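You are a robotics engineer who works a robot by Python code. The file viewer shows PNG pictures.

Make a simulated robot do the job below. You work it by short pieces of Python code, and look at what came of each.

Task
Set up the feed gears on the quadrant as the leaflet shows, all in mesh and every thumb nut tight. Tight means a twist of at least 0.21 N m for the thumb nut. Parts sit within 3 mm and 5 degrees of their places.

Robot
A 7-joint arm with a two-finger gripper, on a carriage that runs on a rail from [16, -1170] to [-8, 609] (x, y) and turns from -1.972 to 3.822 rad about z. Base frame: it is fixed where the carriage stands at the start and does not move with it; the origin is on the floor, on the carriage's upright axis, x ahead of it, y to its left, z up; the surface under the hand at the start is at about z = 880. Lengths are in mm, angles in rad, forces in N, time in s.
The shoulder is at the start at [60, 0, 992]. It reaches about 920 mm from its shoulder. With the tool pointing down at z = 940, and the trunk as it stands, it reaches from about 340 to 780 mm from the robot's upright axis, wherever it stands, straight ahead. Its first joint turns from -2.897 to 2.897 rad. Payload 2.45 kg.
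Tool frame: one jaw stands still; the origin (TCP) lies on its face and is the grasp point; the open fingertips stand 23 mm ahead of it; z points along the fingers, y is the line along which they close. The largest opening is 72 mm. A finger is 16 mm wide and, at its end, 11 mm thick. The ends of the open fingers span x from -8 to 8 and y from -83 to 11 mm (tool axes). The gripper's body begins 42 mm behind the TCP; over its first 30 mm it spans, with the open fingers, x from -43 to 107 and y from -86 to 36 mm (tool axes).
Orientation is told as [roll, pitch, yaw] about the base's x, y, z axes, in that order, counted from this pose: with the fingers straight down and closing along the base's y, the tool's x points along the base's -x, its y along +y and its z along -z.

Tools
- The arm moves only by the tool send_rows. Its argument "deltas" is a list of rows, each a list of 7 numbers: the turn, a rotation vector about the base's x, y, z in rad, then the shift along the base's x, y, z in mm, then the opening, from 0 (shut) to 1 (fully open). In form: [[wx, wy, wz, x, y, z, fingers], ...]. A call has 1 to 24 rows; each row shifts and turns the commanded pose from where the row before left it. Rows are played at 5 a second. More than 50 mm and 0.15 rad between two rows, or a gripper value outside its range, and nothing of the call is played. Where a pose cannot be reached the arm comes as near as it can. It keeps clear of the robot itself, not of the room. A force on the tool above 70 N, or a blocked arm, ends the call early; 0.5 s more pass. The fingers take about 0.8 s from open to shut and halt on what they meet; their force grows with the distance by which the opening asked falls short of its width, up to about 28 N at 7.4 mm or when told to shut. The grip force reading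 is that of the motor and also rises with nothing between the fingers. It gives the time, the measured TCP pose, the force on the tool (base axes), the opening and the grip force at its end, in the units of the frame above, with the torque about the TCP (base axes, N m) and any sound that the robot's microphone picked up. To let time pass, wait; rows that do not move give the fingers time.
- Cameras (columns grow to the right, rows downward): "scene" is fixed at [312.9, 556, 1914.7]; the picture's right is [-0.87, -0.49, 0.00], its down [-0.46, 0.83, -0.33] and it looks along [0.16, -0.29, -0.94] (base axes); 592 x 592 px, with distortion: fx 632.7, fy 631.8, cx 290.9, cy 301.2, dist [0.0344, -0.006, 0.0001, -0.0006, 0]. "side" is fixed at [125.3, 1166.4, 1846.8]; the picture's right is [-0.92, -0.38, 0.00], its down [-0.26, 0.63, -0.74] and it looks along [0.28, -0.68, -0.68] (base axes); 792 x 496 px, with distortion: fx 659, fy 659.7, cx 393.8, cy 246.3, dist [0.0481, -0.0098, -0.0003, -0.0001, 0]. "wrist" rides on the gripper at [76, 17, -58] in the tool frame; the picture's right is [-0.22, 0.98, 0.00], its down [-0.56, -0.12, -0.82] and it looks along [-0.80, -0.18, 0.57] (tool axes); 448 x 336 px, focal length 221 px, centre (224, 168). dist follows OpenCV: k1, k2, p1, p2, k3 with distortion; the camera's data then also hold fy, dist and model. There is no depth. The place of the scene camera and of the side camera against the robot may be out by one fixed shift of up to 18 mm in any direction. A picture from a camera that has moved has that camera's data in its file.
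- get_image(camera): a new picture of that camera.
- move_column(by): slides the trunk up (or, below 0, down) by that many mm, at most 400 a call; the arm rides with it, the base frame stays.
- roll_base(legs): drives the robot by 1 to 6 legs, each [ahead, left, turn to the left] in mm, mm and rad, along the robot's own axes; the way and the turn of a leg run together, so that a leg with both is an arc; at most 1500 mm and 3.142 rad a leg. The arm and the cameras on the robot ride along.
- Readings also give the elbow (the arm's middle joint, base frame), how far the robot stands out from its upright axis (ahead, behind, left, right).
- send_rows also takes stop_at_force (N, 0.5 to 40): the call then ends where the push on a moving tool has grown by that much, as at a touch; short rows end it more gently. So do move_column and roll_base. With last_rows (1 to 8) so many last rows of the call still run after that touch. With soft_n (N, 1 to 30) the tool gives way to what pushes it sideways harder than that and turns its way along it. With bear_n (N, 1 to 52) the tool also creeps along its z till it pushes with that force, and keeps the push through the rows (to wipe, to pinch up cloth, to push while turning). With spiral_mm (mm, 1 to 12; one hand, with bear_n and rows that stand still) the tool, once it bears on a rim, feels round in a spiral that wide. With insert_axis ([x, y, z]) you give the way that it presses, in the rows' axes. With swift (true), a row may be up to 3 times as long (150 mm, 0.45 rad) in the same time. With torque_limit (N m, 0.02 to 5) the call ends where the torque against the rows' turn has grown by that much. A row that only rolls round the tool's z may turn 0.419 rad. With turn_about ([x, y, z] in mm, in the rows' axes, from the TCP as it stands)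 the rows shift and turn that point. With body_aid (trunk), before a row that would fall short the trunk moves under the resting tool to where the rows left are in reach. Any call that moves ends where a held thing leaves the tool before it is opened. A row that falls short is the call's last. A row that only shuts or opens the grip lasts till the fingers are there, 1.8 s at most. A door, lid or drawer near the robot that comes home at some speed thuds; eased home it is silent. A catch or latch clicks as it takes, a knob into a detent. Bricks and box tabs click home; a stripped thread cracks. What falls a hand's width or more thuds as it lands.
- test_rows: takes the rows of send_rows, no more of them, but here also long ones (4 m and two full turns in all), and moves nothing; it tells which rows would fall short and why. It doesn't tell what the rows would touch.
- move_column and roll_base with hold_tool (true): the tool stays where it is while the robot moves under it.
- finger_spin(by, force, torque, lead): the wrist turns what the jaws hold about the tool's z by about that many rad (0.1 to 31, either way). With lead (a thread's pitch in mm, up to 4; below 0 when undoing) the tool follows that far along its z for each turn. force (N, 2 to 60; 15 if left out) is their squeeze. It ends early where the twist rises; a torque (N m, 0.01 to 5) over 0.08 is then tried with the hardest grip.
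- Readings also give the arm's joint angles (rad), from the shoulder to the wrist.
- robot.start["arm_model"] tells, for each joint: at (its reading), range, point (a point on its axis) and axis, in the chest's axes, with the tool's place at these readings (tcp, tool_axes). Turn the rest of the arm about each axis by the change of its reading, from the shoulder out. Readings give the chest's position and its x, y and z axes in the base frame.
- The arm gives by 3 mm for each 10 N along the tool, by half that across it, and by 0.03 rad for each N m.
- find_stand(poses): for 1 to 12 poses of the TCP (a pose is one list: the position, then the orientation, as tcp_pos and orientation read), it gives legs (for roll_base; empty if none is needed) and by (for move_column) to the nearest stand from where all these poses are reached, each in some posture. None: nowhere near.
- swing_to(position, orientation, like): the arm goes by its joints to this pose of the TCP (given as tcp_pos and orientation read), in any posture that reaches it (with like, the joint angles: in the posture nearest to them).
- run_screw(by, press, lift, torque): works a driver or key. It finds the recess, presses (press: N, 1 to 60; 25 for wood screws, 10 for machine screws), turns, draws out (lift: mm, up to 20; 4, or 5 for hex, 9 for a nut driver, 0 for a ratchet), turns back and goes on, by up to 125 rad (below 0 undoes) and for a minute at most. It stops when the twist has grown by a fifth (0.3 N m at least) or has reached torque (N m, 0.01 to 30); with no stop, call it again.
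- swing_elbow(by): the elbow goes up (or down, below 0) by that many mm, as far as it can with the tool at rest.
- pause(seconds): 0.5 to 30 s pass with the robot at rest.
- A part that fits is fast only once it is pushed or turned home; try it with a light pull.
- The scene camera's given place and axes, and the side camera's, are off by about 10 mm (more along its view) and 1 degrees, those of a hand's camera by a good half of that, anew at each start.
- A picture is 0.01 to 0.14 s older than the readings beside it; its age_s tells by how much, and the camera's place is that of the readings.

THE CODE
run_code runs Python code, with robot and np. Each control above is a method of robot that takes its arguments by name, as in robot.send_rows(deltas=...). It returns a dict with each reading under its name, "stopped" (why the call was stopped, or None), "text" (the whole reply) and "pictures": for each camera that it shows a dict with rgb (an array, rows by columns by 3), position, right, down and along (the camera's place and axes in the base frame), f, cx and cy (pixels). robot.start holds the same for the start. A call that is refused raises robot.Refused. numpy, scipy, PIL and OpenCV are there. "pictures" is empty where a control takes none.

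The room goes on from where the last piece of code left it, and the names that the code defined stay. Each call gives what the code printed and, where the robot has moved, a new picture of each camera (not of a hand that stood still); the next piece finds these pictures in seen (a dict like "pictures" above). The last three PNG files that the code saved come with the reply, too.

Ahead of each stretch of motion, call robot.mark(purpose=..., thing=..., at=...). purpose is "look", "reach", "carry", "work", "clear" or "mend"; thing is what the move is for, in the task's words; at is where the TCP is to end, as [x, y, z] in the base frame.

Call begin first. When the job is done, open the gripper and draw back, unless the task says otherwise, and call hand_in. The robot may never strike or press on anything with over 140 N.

Request:
begin()

```text
The code runs in /workdir/runs/start0.
clock: 0.0
tcp_pos: [362.2, -50.3, 1201.5]
orientation: [0.001, 0.0, 0.0]
contact_force: [-0.2, -0.6, 1.1]
ft_torque: [0.01, 0.07, -0.01]
opening: 72.1
grasp_force: 0.1
joint angles: [0.185, -0.14, 0.019, 1.878, -0.508, 1.681, -0.677]
elbow: [42.7, 1.6, 1398.6]
trunk travel left (down, up): [-475.0, 115.0]
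robot x, y, heading: [-2.7, -2.4, 0.001]
stands out: [427.0, 228.0, 821.0, 1382.0]
chest position: [1.1, -0.7, 991.3]
chest axes: [[1.0, 0.0, 0.0], [0.0, 1.0, 0.0], [0.0, 0.0, 1.0]]
at 0 s; pictures: scene, wrist, side
```

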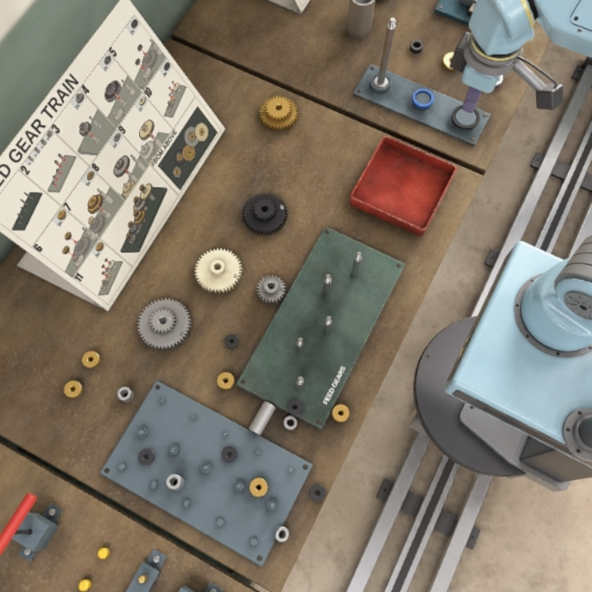

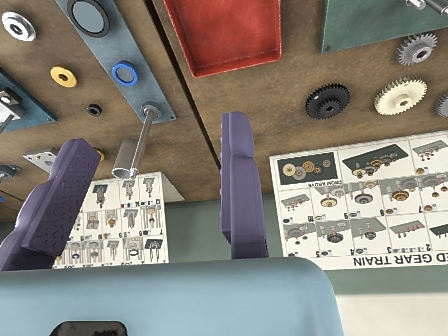

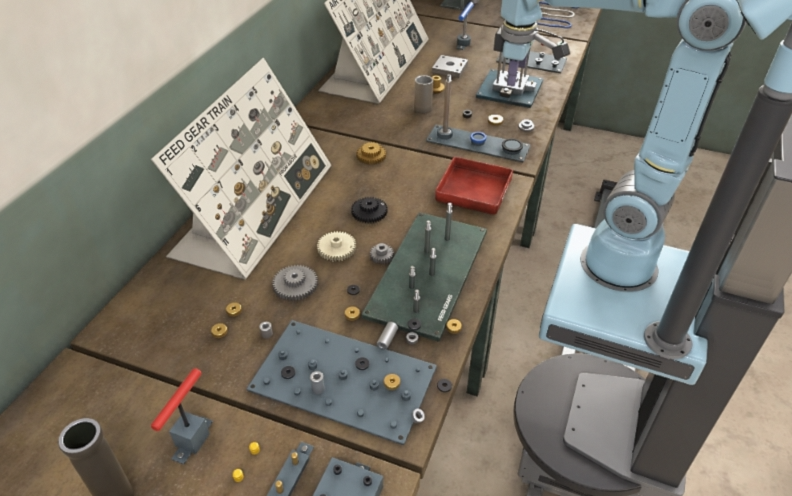

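```python
import numpy as np, cv2
from PIL import Image
print(robot.start.keys())
for k,v in robot.start.items():
    if k not in('pictures','text'): print(k,v)
P=robot.start['pictures']
for c in P:
    print(c,{k:v for k,v in P[c].items() if k!='rgb'})
def crop(img,box,s,name):
    im=Image.fromarray(img).crop(box); im=im.resize((int(im.width*s),int(im.height*s)),Image.LANCZOS); im.save(name); return im
crop(P['scene']['rgb'],(0,0,240,320),4,'a.png')
crop(P['side']['rgb'],(140,50,340,290),5,'b.png')
im=Image.fromarray(P['wrist']['rgb']).crop((260,125,448,280)).rotate(180).resize((188*6,155*6),Image.LANCZOS); im.save('c.png')
```

```text
dict_keys(['stopped', 'text', 'clock', 'tcp_pos', 'orientation', 'contact_force', 'ft_torque', 'opening', 'grasp_force', 'joint angles', 'elbow', 'trunk travel left (down, up)', 'robot x, y, heading', 'stands out', 'chest position', 'chest axes', 'pictures', 'arm_model'])
stopped None
clock 0.0
tcp_pos [362.2, -50.3, 1201.5]
orientation [0.001, 0.0, 0.0]
contact_force [-0.2, -0.6, 1.1]
ft_torque [0.01, 0.07, -0.01]
opening 72.1
grasp_force 0.1
joint angles [0.185, -0.14, 0.019, 1.878, -0.508, 1.681, -0.677]
elbow [42.7, 1.6, 1398.6]
trunk travel left (down, up) [-475.0, 115.0]
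robot x, y, heading [-2.7, -2.4, 0.001]
stands out [427.0, 228.0, 821.0, 1382.0]
chest position [1.1, -0.7, 991.3]
chest axes [[1.0, 0.0, 0.0], [0.0, 1.0, 0.0], [0.0, 0.0, 1.0]]
arm_model {'at': [0.18535, -0.13998, 0.01833, 1.87885, -0.50702, 1.68145, -0.67719], 'range': [[-2.86234, 2.86234], [-1.46608, 2.05949], [-2.56563, 2.56563], [0.03491, 2.56563], [-2.86234, 2.86234], [-2.86234, 2.86234], [-3.00197, 3.00197]], 'point': [[60.0, 0.0, -168.4], [60.0, 0.0, 0.0], [43.3, 3.1, 120.6], [41.7, 4.2, 407.3], [148.9, -13.9, 427.6], [363.1, -50.1, 390.7], [363.1, -50.1, 320.7]], 'axis': [[0.0, 0.0, -1.0], [0.1843, 0.9829, 0.0], [-0.1371, 0.0257, 0.9902], [0.1664, 0.9861, -0.0026], [0.9721, -0.1644, -0.1673], [0.5426, 0.6748, -0.5002], [0.0, -0.0001, -1.0]], 'slides': [False, False, False, False, False, False, False], 'tcp': [363.1, -50.1, 209.1], 'tool_axes': [[-1.0, 0.0, 0.0], [0.0, 1.0, -0.0001], [0.0, -0.0001, -1.0]]}
scene {'position': array([ 312.9,  556. , 1914.7]), 'right': array([-0.8734, -0.487 ,  0.    ]), 'down': array([-0.4602,  0.8254, -0.327 ]), 'along': array([ 0.1593, -0.2856, -0.945 ]), 'f': 632.7, 'cx': 290.9, 'cy': 301.2, 'fy': 631.8, 'dist': array([ 0.0344, -0.006 ,  0.0001, -0.0006,  0.    ]), 'model': 'radial', 'age_s': 0.047}
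wrist {'position': array([ 287. ,  -32.2, 1259.9]), 'right': array([2.161e-01, 9.763e-01, 2.000e-04]), 'down': array([ 0.5608, -0.1243,  0.8186]), 'along': array([ 0.7992, -0.1768, -0.5744]), 'f': 221.4, 'cx': 224.0, 'cy': 168.0, 'age_s': 0.023}
side {'position': array([ 125.3, 1166.4, 1846.8]), 'right': array([-0.9246, -0.381 ,  0.    ]), 'down': array([-0.2582,  0.6265, -0.7354]), 'along': array([ 0.2802, -0.6799, -0.6776]), 'f': 659.0, 'cx': 393.8, 'cy': 246.3, 'fy': 659.7, 'dist': array([ 0.0481, -0.0098, -0.0003, -0.0001,  0.    ]), 'model': 'radial', 'age_s': 0.024}
at 0 s; pictures: a.png, b.png, c.png
```

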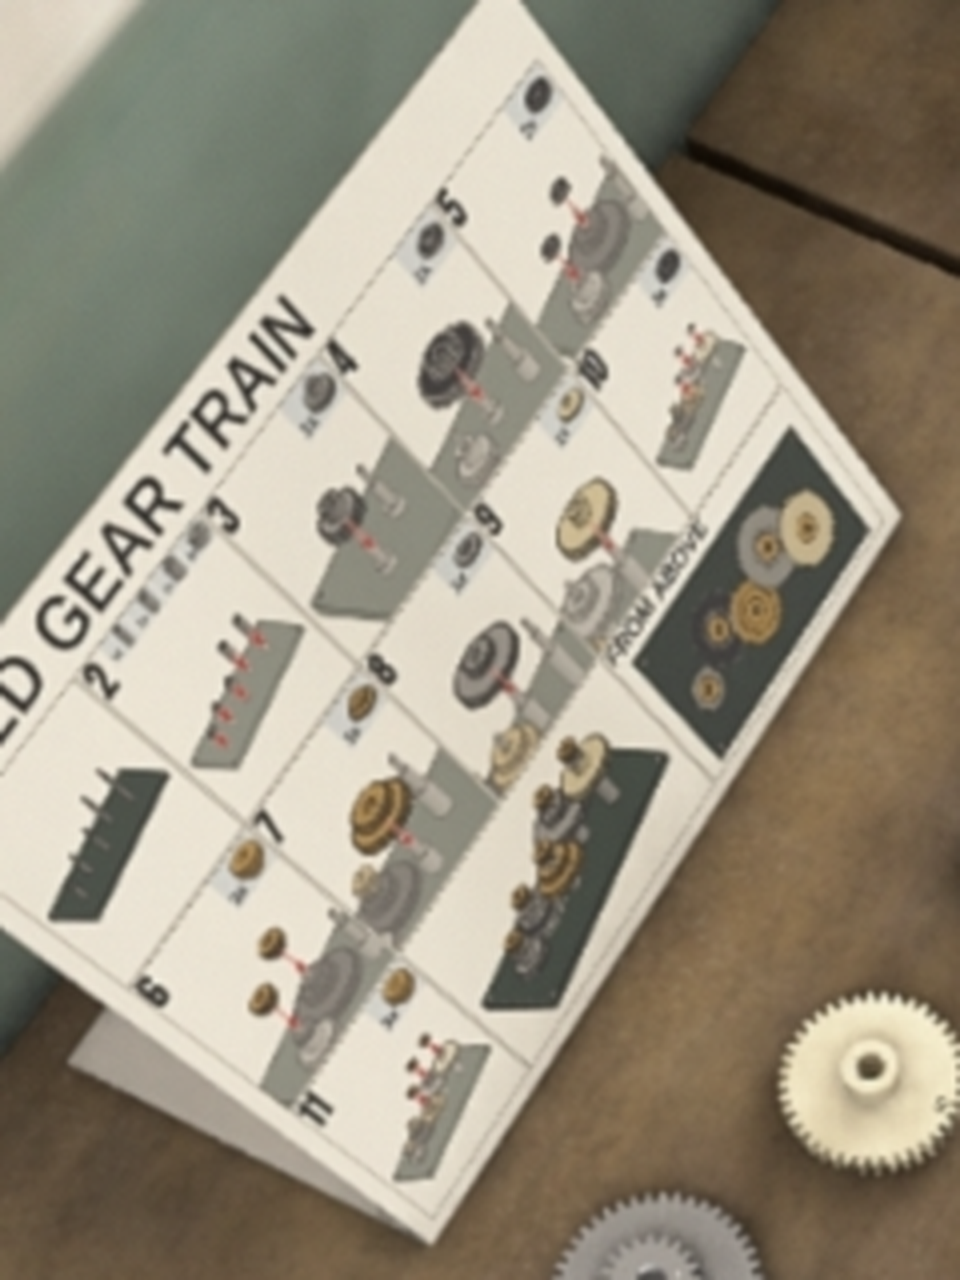

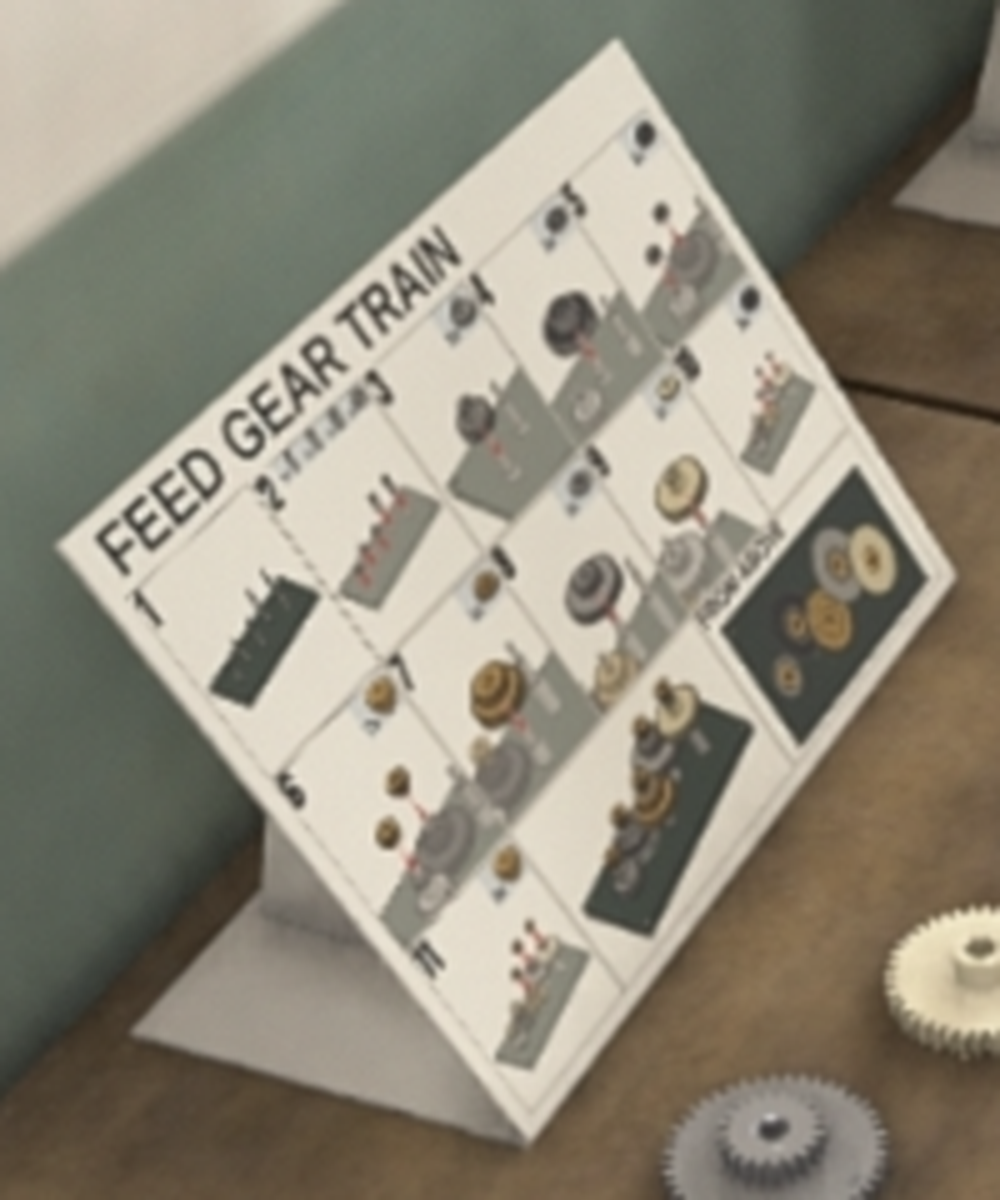

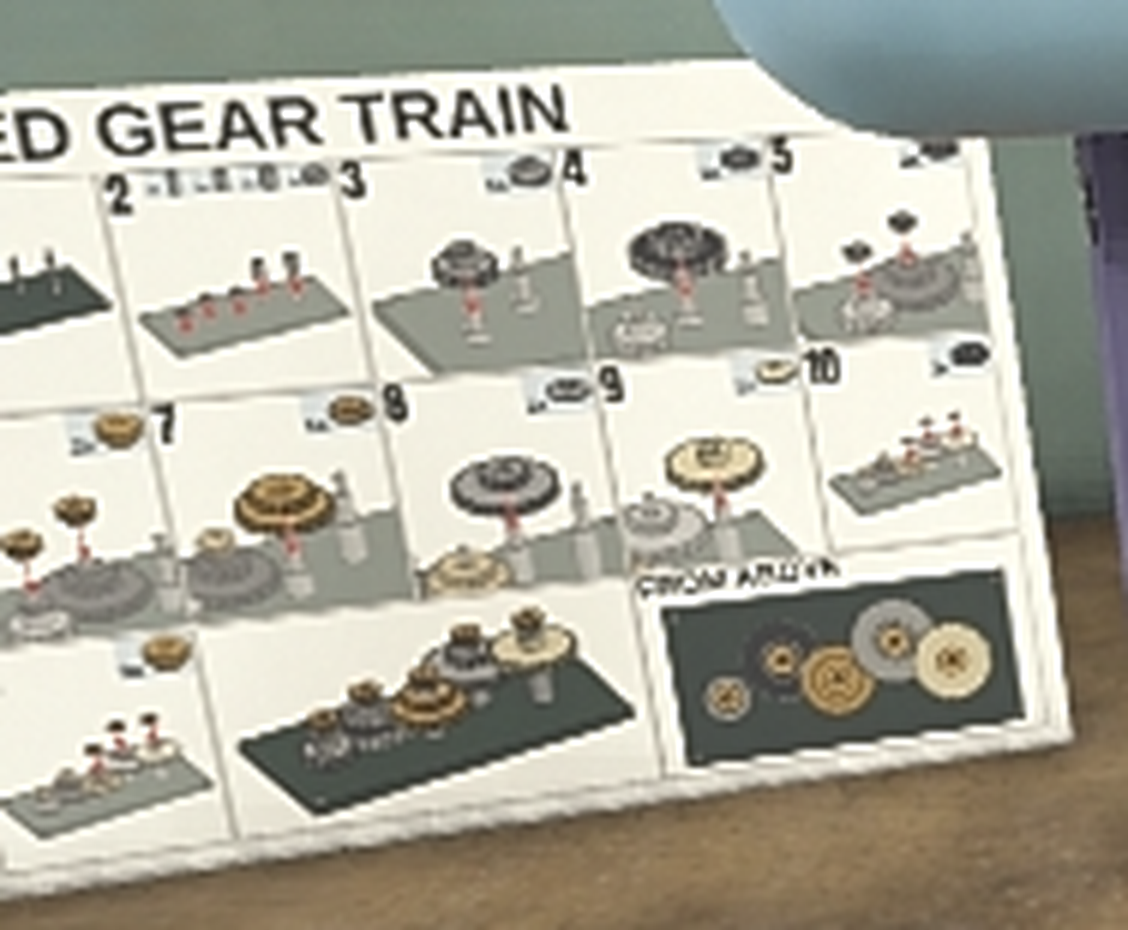

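```python
def avg(cam,n=8):
    acc=None
    for i in range(n):
        r=robot.get_image(camera=cam); p=r['pictures'][cam]
        acc=p['rgb'].astype(float) if acc is None else acc+p['rgb']
    p=dict(p); p['rgb']=np.clip(acc/n+.5,0,255).astype(np.uint8); p['f32']=acc/n
    return p
S0=avg('scene'); D0=avg('side'); W0=avg('wrist')
print(np.abs(S0['f32']-P['scene']['rgb']).mean(), robot.get_image(camera='scene')['text'])
crop(S0['rgb'],(40,320,380,580),4,'a.png')
crop(S0['rgb'],(120,80,440,400),4,'b.png')
crop(D0['rgb'],(190,190,500,450),4.5,'c.png')
```

```text
0.646199633438337 taken
at 0 s; pictures: a.png, b.png, c.png
```

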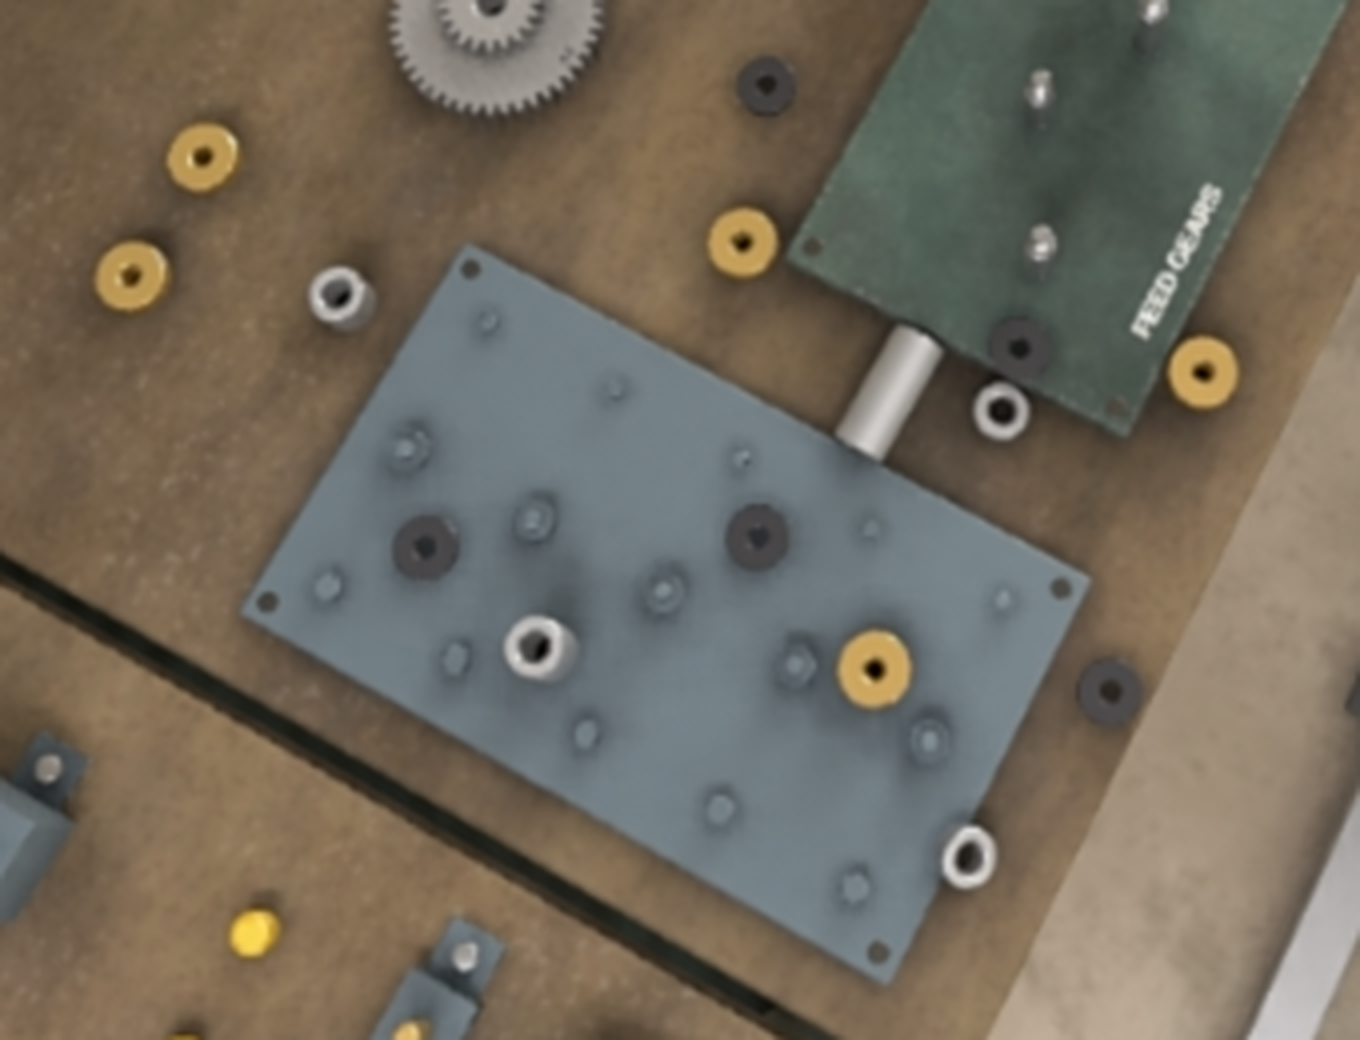

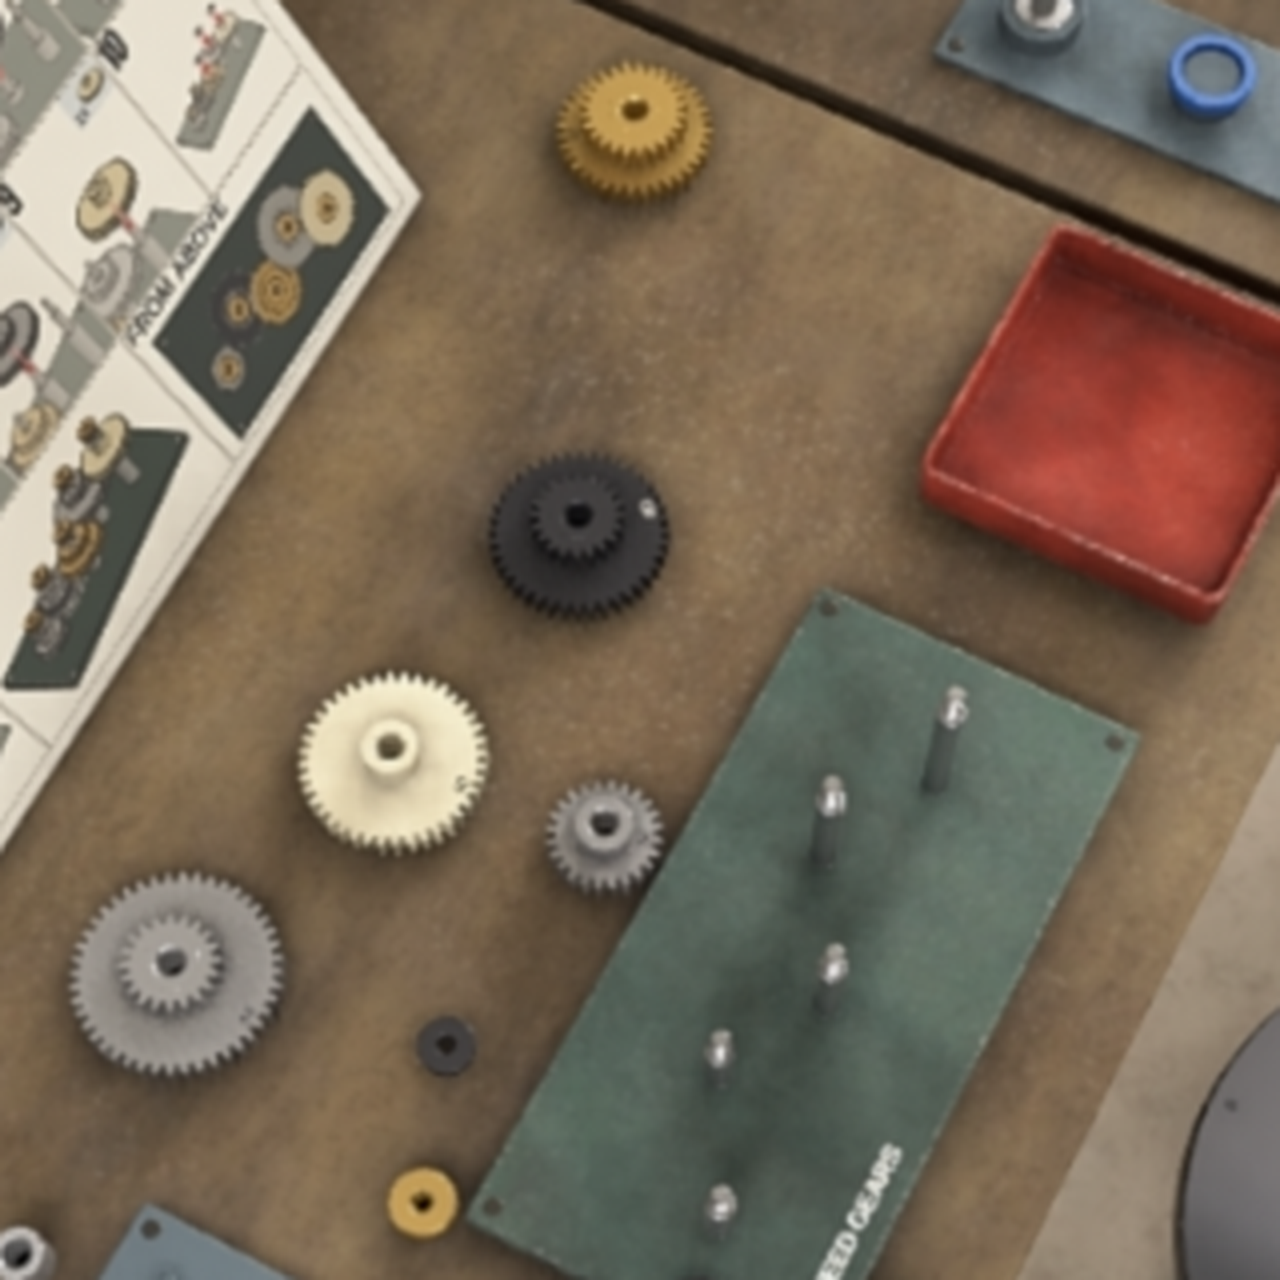

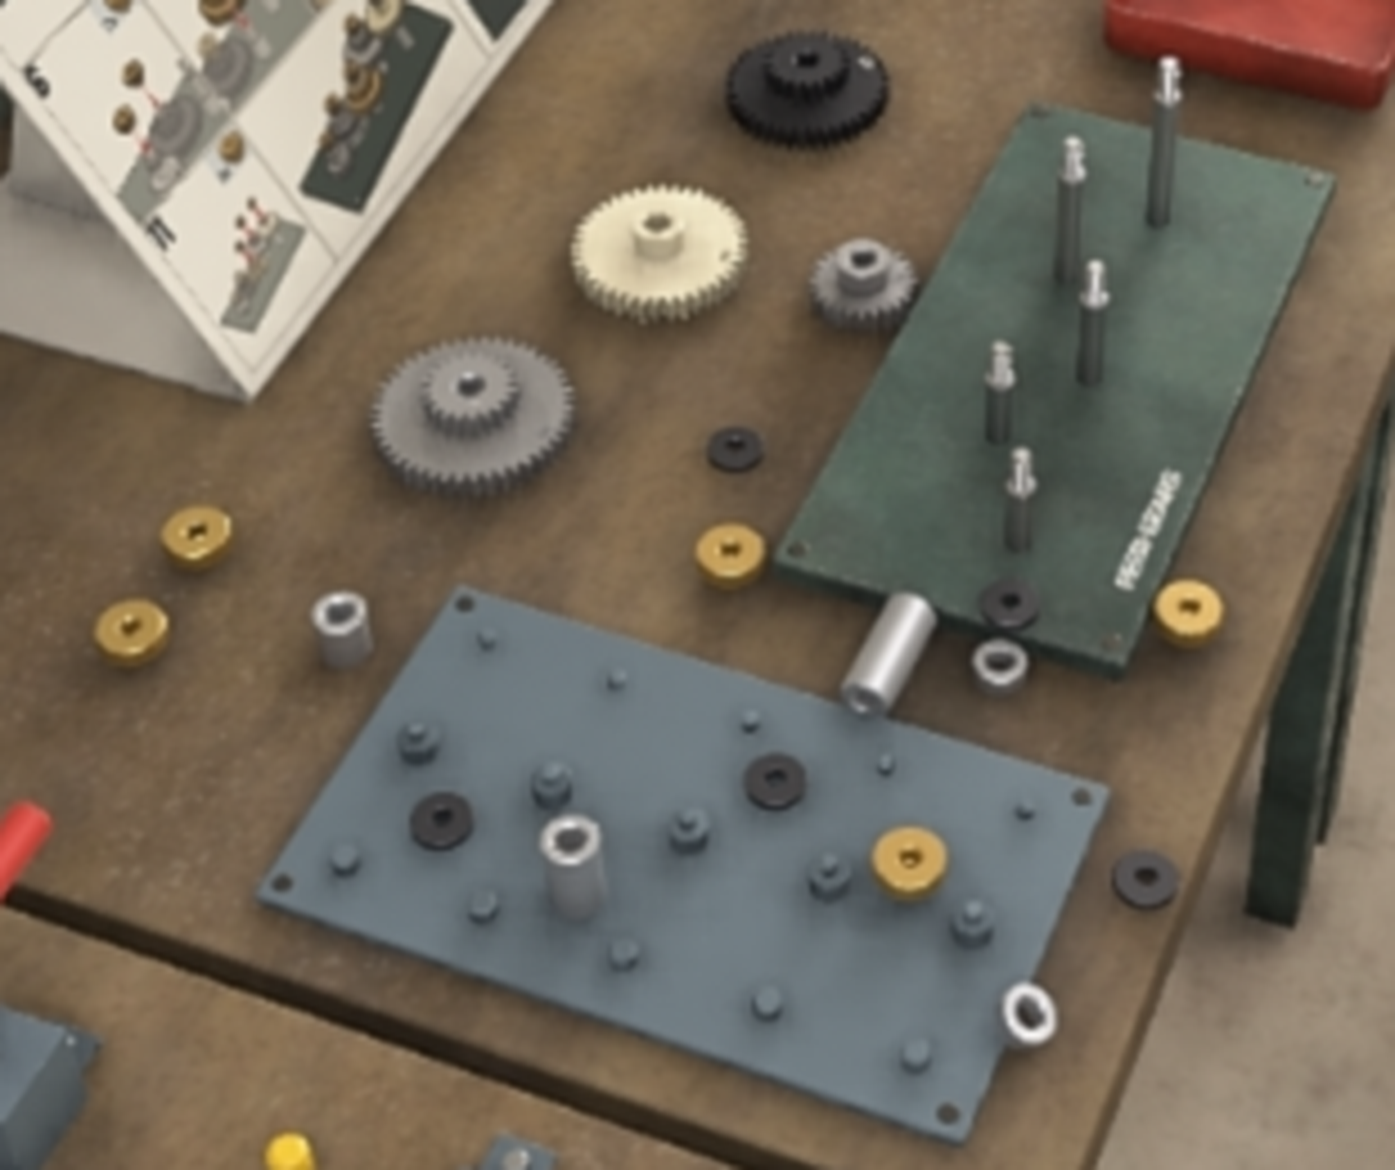

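```python
from scipy.spatial.transform import Rotation as Rot
from scipy.optimize import least_squares
def camR(p): 
    M=np.array([p['right'],p['down'],p['along']],float); u,s,vt=np.linalg.svd(M); return u@vt
def K(p): return np.array([[p['f'],0,p['cx']],[0,p.get('fy',p['f']),p['cy']],[0,0,1.]])
def dist(p): return np.array(p.get('dist',np.zeros(5)),float)
def proj(p,X):
    X=np.atleast_2d(np.array(X,float)); Xc=(X-p['position'])@camR(p).T
    uv,_=cv2.projectPoints(Xc.reshape(-1,1,3),np.zeros(3),np.zeros(3),K(p),dist(p)); return uv.reshape(-1,2)
def ray(p,uv):
    n=cv2.undistortPoints(np.array(uv,float).reshape(-1,1,2),K(p),dist(p)).reshape(-1,2)
    d=np.c_[n,np.ones(len(n))]@camR(p); return d/np.linalg.norm(d,axis=1)[:,None]
def onz(p,uv,z):
    d=ray(p,uv); t=(z-p['position'][2])/d[:,2]; r=p['position']+d*t[:,None]; return r[0] if len(r)==1 else r
def tri(obs):
    A=np.zeros((3,3));b=np.zeros(3)
    for p,uv in obs:
        d=ray(p,uv)[0];M=np.eye(3)-np.outer(d,d);A+=M;b+=M@p['position']
    X=np.linalg.solve(A,b); return X,[np.round(proj(p,X)[0]-uv,2) for p,uv in obs]
def A_(x,y): return np.array([40+x/4-.5,320+y/4-.5])
def B_(x,y): return np.array([120+x/4-.5,80+y/4-.5])
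def C_(x,y): return np.array([190+x/4.5-.5,190+y/4.5-.5])
pts={'nutA':(A_(202,156),C_(197,531)),'nutB':(A_(131,275),C_(130,627)),'nutC':(A_(742,242),C_(730,549)),'nutD':(A_(1203,372),C_(1189,606)),'nutE':(A_(874,668),C_(910,857)),
'wA':(A_(766,85),C_(735,446)),'wB':(A_(1019,347),C_(1010,600)),'wC':(A_(757,537),C_(775,777)),'wD':(A_(425,547),C_(442,817)),'wE':(A_(1109,690),C_(1146,876)),
'sp3':(A_(337,294),C_(340,611)),'sp4':(A_(536,648),C_(571,839)),'sp1':(A_(1001,411),C_(1000,661)),'sp2':(A_(969,857),C_(1031,1013)),
'gblack':(B_(578,515),C_(806,61)),'gwhite':(B_(389,747),C_(658,223)),'gsmall':(B_(604,823),C_(862,259)),'ggrey':(B_(171,962),C_(470,385)),
'q1':(A_(812,246),C_(796,549)),'q2':(A_(1116,407),C_(1113,642)),'q3':(B_(1114,743),C_(1315,180)),'q4':(B_(827,607),C_(1040,112)),
'b1':(A_(470,268),C_(464,603)),'b2':(A_(1060,588),C_(1081,796)),'b3':(A_(878,952),C_(948,1113)),'b4':(A_(267,601),C_(282,882)),
's1top':(B_(721,1195),C_(1021,455)),'s2top':(B_(720,1040),C_(1001,348)),'s3top':(B_(836,952),C_(1095,267)),'s4top':(B_(832,785),C_(1073,143)),'s5top':(B_(957,696),C_(1170,64)),
}
T={}
for k,(a,b) in pts.items():
    T[k],e=tri([(S0,a),(D0,b)]); print(k,T[k].round(1),e)
# leaflet rectification
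def rect(p,quad,size,name=None):
    H=cv2.getPerspectiveTransform(np.float32([[0,0],[size[0],0],size,[0,size[1]]]),np.float32(quad))
    im=cv2.warpPerspective(p['f32'].astype(np.float32),H,size,flags=cv2.INTER_LANCZOS4|cv2.WARP_INVERSE_MAP)
    im=np.clip(im,0,255).astype(np.uint8)
    if name: Image.fromarray(im).save(name)
    return im
ld=np.array([[55,545],[617,40],[958,578],[530,1142]])/5+[140,50]-.5
_=rect(D0,ld,(1500,1060),'a.png')
br=np.array([903,517])/4-.5; bl=np.array([431,1245])/4-.5
BR,_=tri([(S0,br),(D0,ld[2])]);BL,_=tri([(S0,bl),(D0,ld[3])]); TR,_=tri([(S0,np.array([505,-20])/4),(D0,ld[1])]); print(BR,BL,TR)
TL=TR+BL-BR
_=rect(S0,proj(S0,[TL,TR,BR,BL]),(1500,1060),'b.png')
```

```text
nutA [725.5 498.6 907. ] [array([-3.3 , -0.71]), array([2.74, 0.69])]
nutB [723.  552.6 904.9] [array([-3.56, -0.71]), array([2.99, 0.75])]
nutC [513.9 422.3 907.6] [array([-2.52, -0.53]), array([2.16, 0.31])]
nutD [326.2 377.7 907.1] [array([-1.93, -0.39]), array([1.67, 0.07])]
nutE [384.  538.7 908.6] [array([-2.31, -0.48]), array([2.08, 0.2 ])]
wA [541.3 359.4 898.4] [array([-2.46, -0.53]), array([2.09, 0.31])]
wB [394.8 405.1 909.6] [array([-2.1 , -0.43]), array([1.82, 0.14])]
wC [449.5 518.5 900.8] [array([-2.57, -0.52]), array([2.29, 0.28])]
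wD [561.4 584.6 899.5] [array([-2.98, -0.56]), array([2.63, 0.48])]
wE [301.3 501.1 892.3] [array([-2.  , -0.43]), array([1.82, 0.1 ])]
sp3 [642.9 519.4 914.8] [array([-3.21, -0.65]), array([2.73, 0.59])]
sp4 [497.2 594.4 931. ] [array([-3.06, -0.58]), array([2.71, 0.42])]
sp1 [389.5 429.4 900. ] [array([-2.14, -0.44]), array([1.88, 0.15])]
sp2 [319.1 579.7 899.8] [array([-2.15, -0.46]), array([1.99, 0.15])]
gblack [608.3 130.6 924.5] [array([-2.27, -0.53]), array([1.8 , 0.27])]
gwhite [624.5 263.4 921.8] [array([-2.45, -0.58]), array([1.99, 0.37])]
gsmall [527.9 248.6 920.8] [array([-2.28, -0.49]), array([1.87, 0.23])]
ggrey [654.4 388.2 919.3] [array([-2.99, -0.69]), array([2.47, 0.53])]
q1 [488.9 409.7 905.2] [array([-2.61, -0.54]), array([2.24, 0.28])]
q2 [349.6 406.2 904.9] [array([-1.75, -0.36]), array([1.53, 0.09])]
q3 [355.3 108.2 913.6] [array([-1.01, -0.16]), array([ 0.81, -0.  ])]
q4 [493.1 112.  914.6] [array([-1.5 , -0.29]), array([1.2 , 0.09])]
b1 [607.4 483.8 897.3] [array([-2.99, -0.62]), array([2.56, 0.5 ])]
b2 [336.4 477.3 895.6] [array([-2.22, -0.46]), array([1.99, 0.13])]
b3 [333.  625.2 892.6] [array([-2.51, -0.53]), array([2.35, 0.21])]
b4 [605.1 631.5 894.6] [array([-3.23, -0.57]), array([2.85, 0.57])]
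s1top [404.3 370.9 959.4] [array([-2.12, -0.43]), array([1.79, 0.14])]
s2top [434.  317.7 961.5] [array([-2. , -0.4]), array([1.65, 0.14])]
s3top [410.1 267.7 974.2] [array([-1.99, -0.39]), array([1.62, 0.09])]
s4top [441.6 212.8 991. ] [array([-1.67, -0.32]), array([1.33, 0.09])]
s5top [ 414.5  162.  1006.4] [array([-1.69, -0.3 ]), array([1.32, 0.04])]
[757.18787622  17.81601004 911.15551333] [751.02233351 416.14993067 899.84753328] [ 898.99811116   25.23875944 1162.46816296]
at 0 s; pictures: a.png, b.png
```

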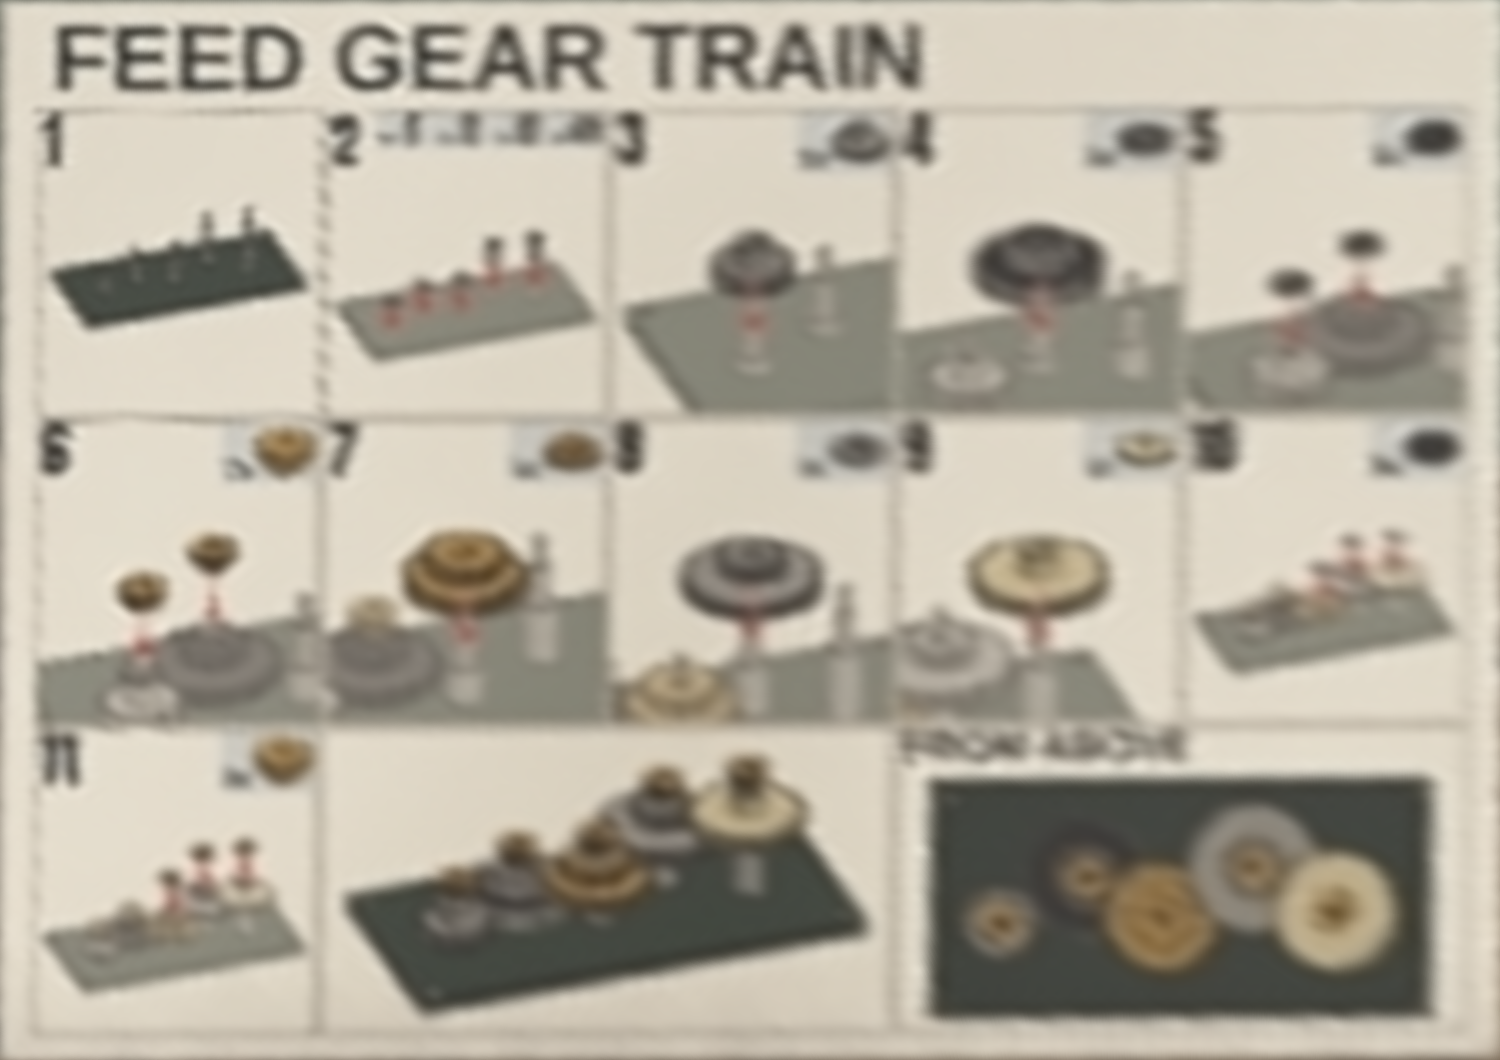

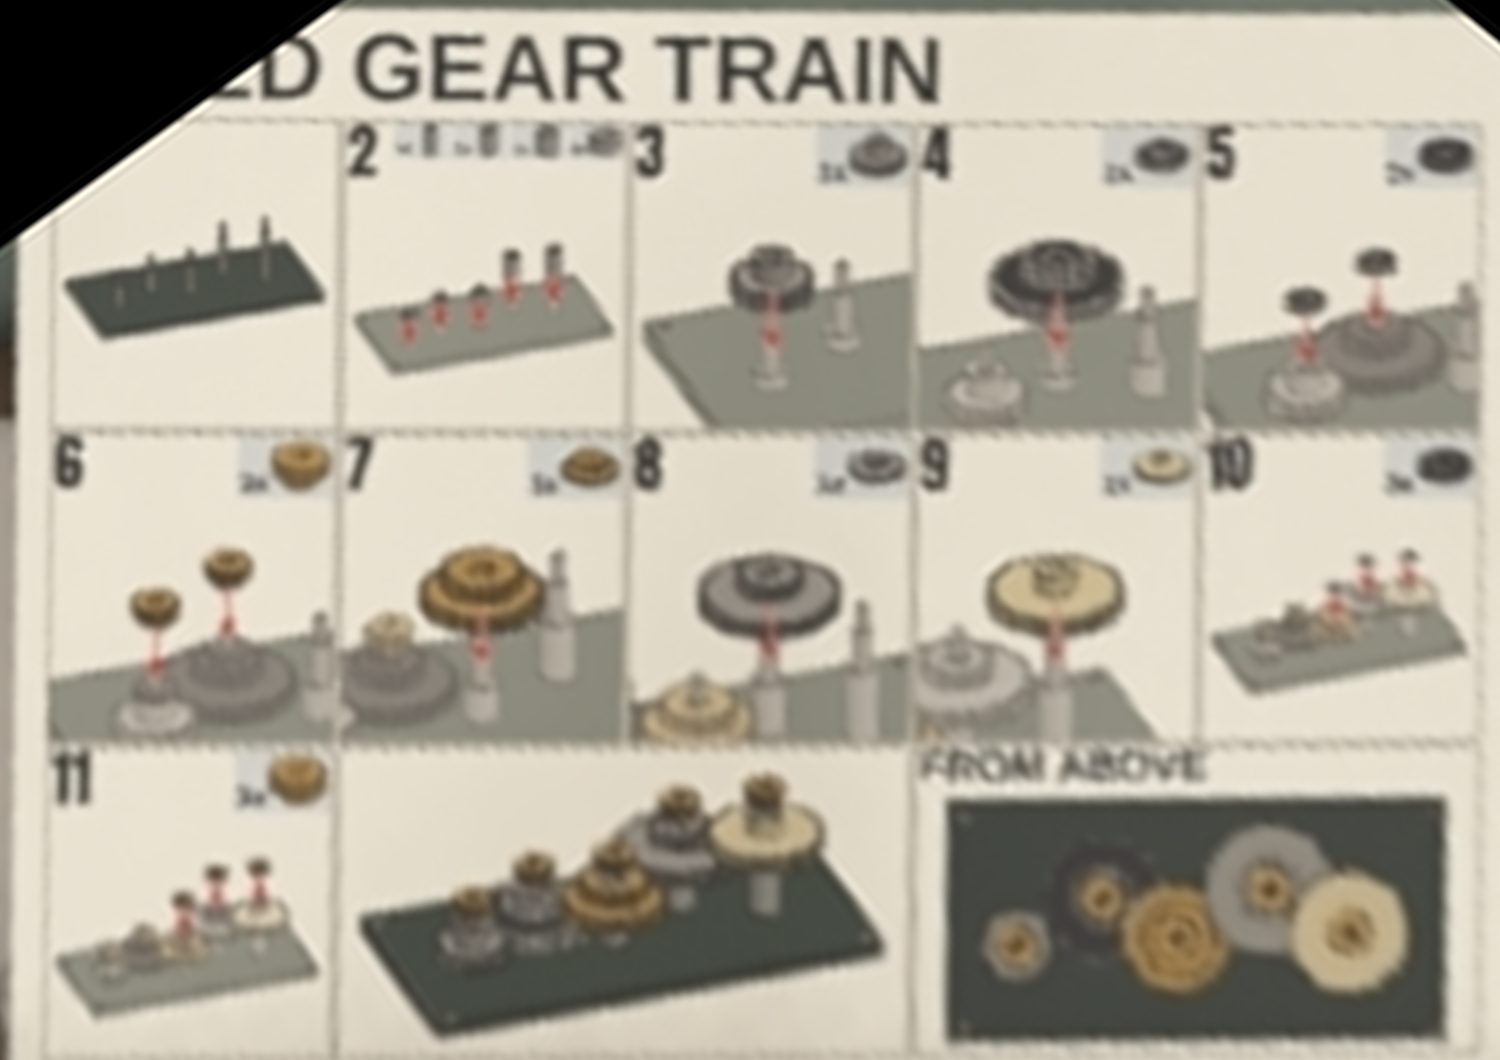

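```python
R0=np.diag([-1.,1,-1])
def Rtool(o): return Rot.from_euler('xyz',o).as_matrix()@R0
def ori(R): return Rot.from_matrix(R@R0).as_euler('xyz')
st=robot.start
Rt=Rtool(st['orientation']); pt=np.array(st['tcp_pos'])
print(Rt.T@(W0['position']-pt), camR(W0)@Rt)
def show(p,box=None,s=3,name='a.png',pts=None,lines=None,gamma=1.0):
    img=p['rgb']
    if gamma!=1: img=(255*(img/255.)**gamma).astype(np.uint8)
    if box is None: box=(0,0,img.shape[1],img.shape[0])
    box=tuple(int(round(b)) for b in box)
    im=np.array(Image.fromarray(img).crop(box).resize((int((box[2]-box[0])*s),int((box[3]-box[1])*s)),Image.BICUBIC))
    f=lambda uv: np.round(((np.atleast_2d(uv)+.5-box[:2])*s-.5)*16).astype(np.int32)
    for L in (lines or []): cv2.polylines(im,[f(L)],False,(0,255,0),1,cv2.LINE_AA,4)
    if pts is not None:
        for q in f(np.array(pts)): cv2.circle(im,(int(q[0]),int(q[1])),32,(255,0,0),-1,cv2.LINE_AA,4)
    if name: Image.fromarray(im).save(name)
    return im
def fbox(y0,y1):
    L=[]
    for z in (23,0,-30): L.append(np.array([[8,y0,z],[8,y1,z],[-8,y1,z],[-8,y0,z],[8,y0,z]],float))
    for x in(8,-8):
        for y in (y0,y1): L.append(np.array([[x,y,23],[x,y,-30]],float))
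    return L
_=show(W0,s=3,lines=[proj(W0,pt+l@Rt.T) for l in fbox(0,11)+fbox(-72,-83)])
_=show(W0,s=3,name='b.png')
poses=[[x,y,z,0,0,-np.pi/2] for x,y,z in [(725,499,905),(735,553,905),(338,378,905),(313,501,903),(328,580,905),(510,594,930),(680,0,915),(425,162,1030),(413,371,915),(675,388,915)]]
print(robot.find_stand(poses=poses))
```

```text
[ 75.2         18.15839094 -58.3818708 ] [[-2.16122479e-01  9.76365948e-01  7.80797760e-04]
 [-5.60799757e-01 -1.23480547e-01 -8.18691753e-01]
 [-7.99246336e-01 -1.77375563e-01  5.74232709e-01]]
{'stopped': None, 'text': 'legs: None\nby: None', 'legs': None, 'by': None, 'pictures': {}}
at 0 s; pictures: scene, wrist, side, a.png, b.png
```

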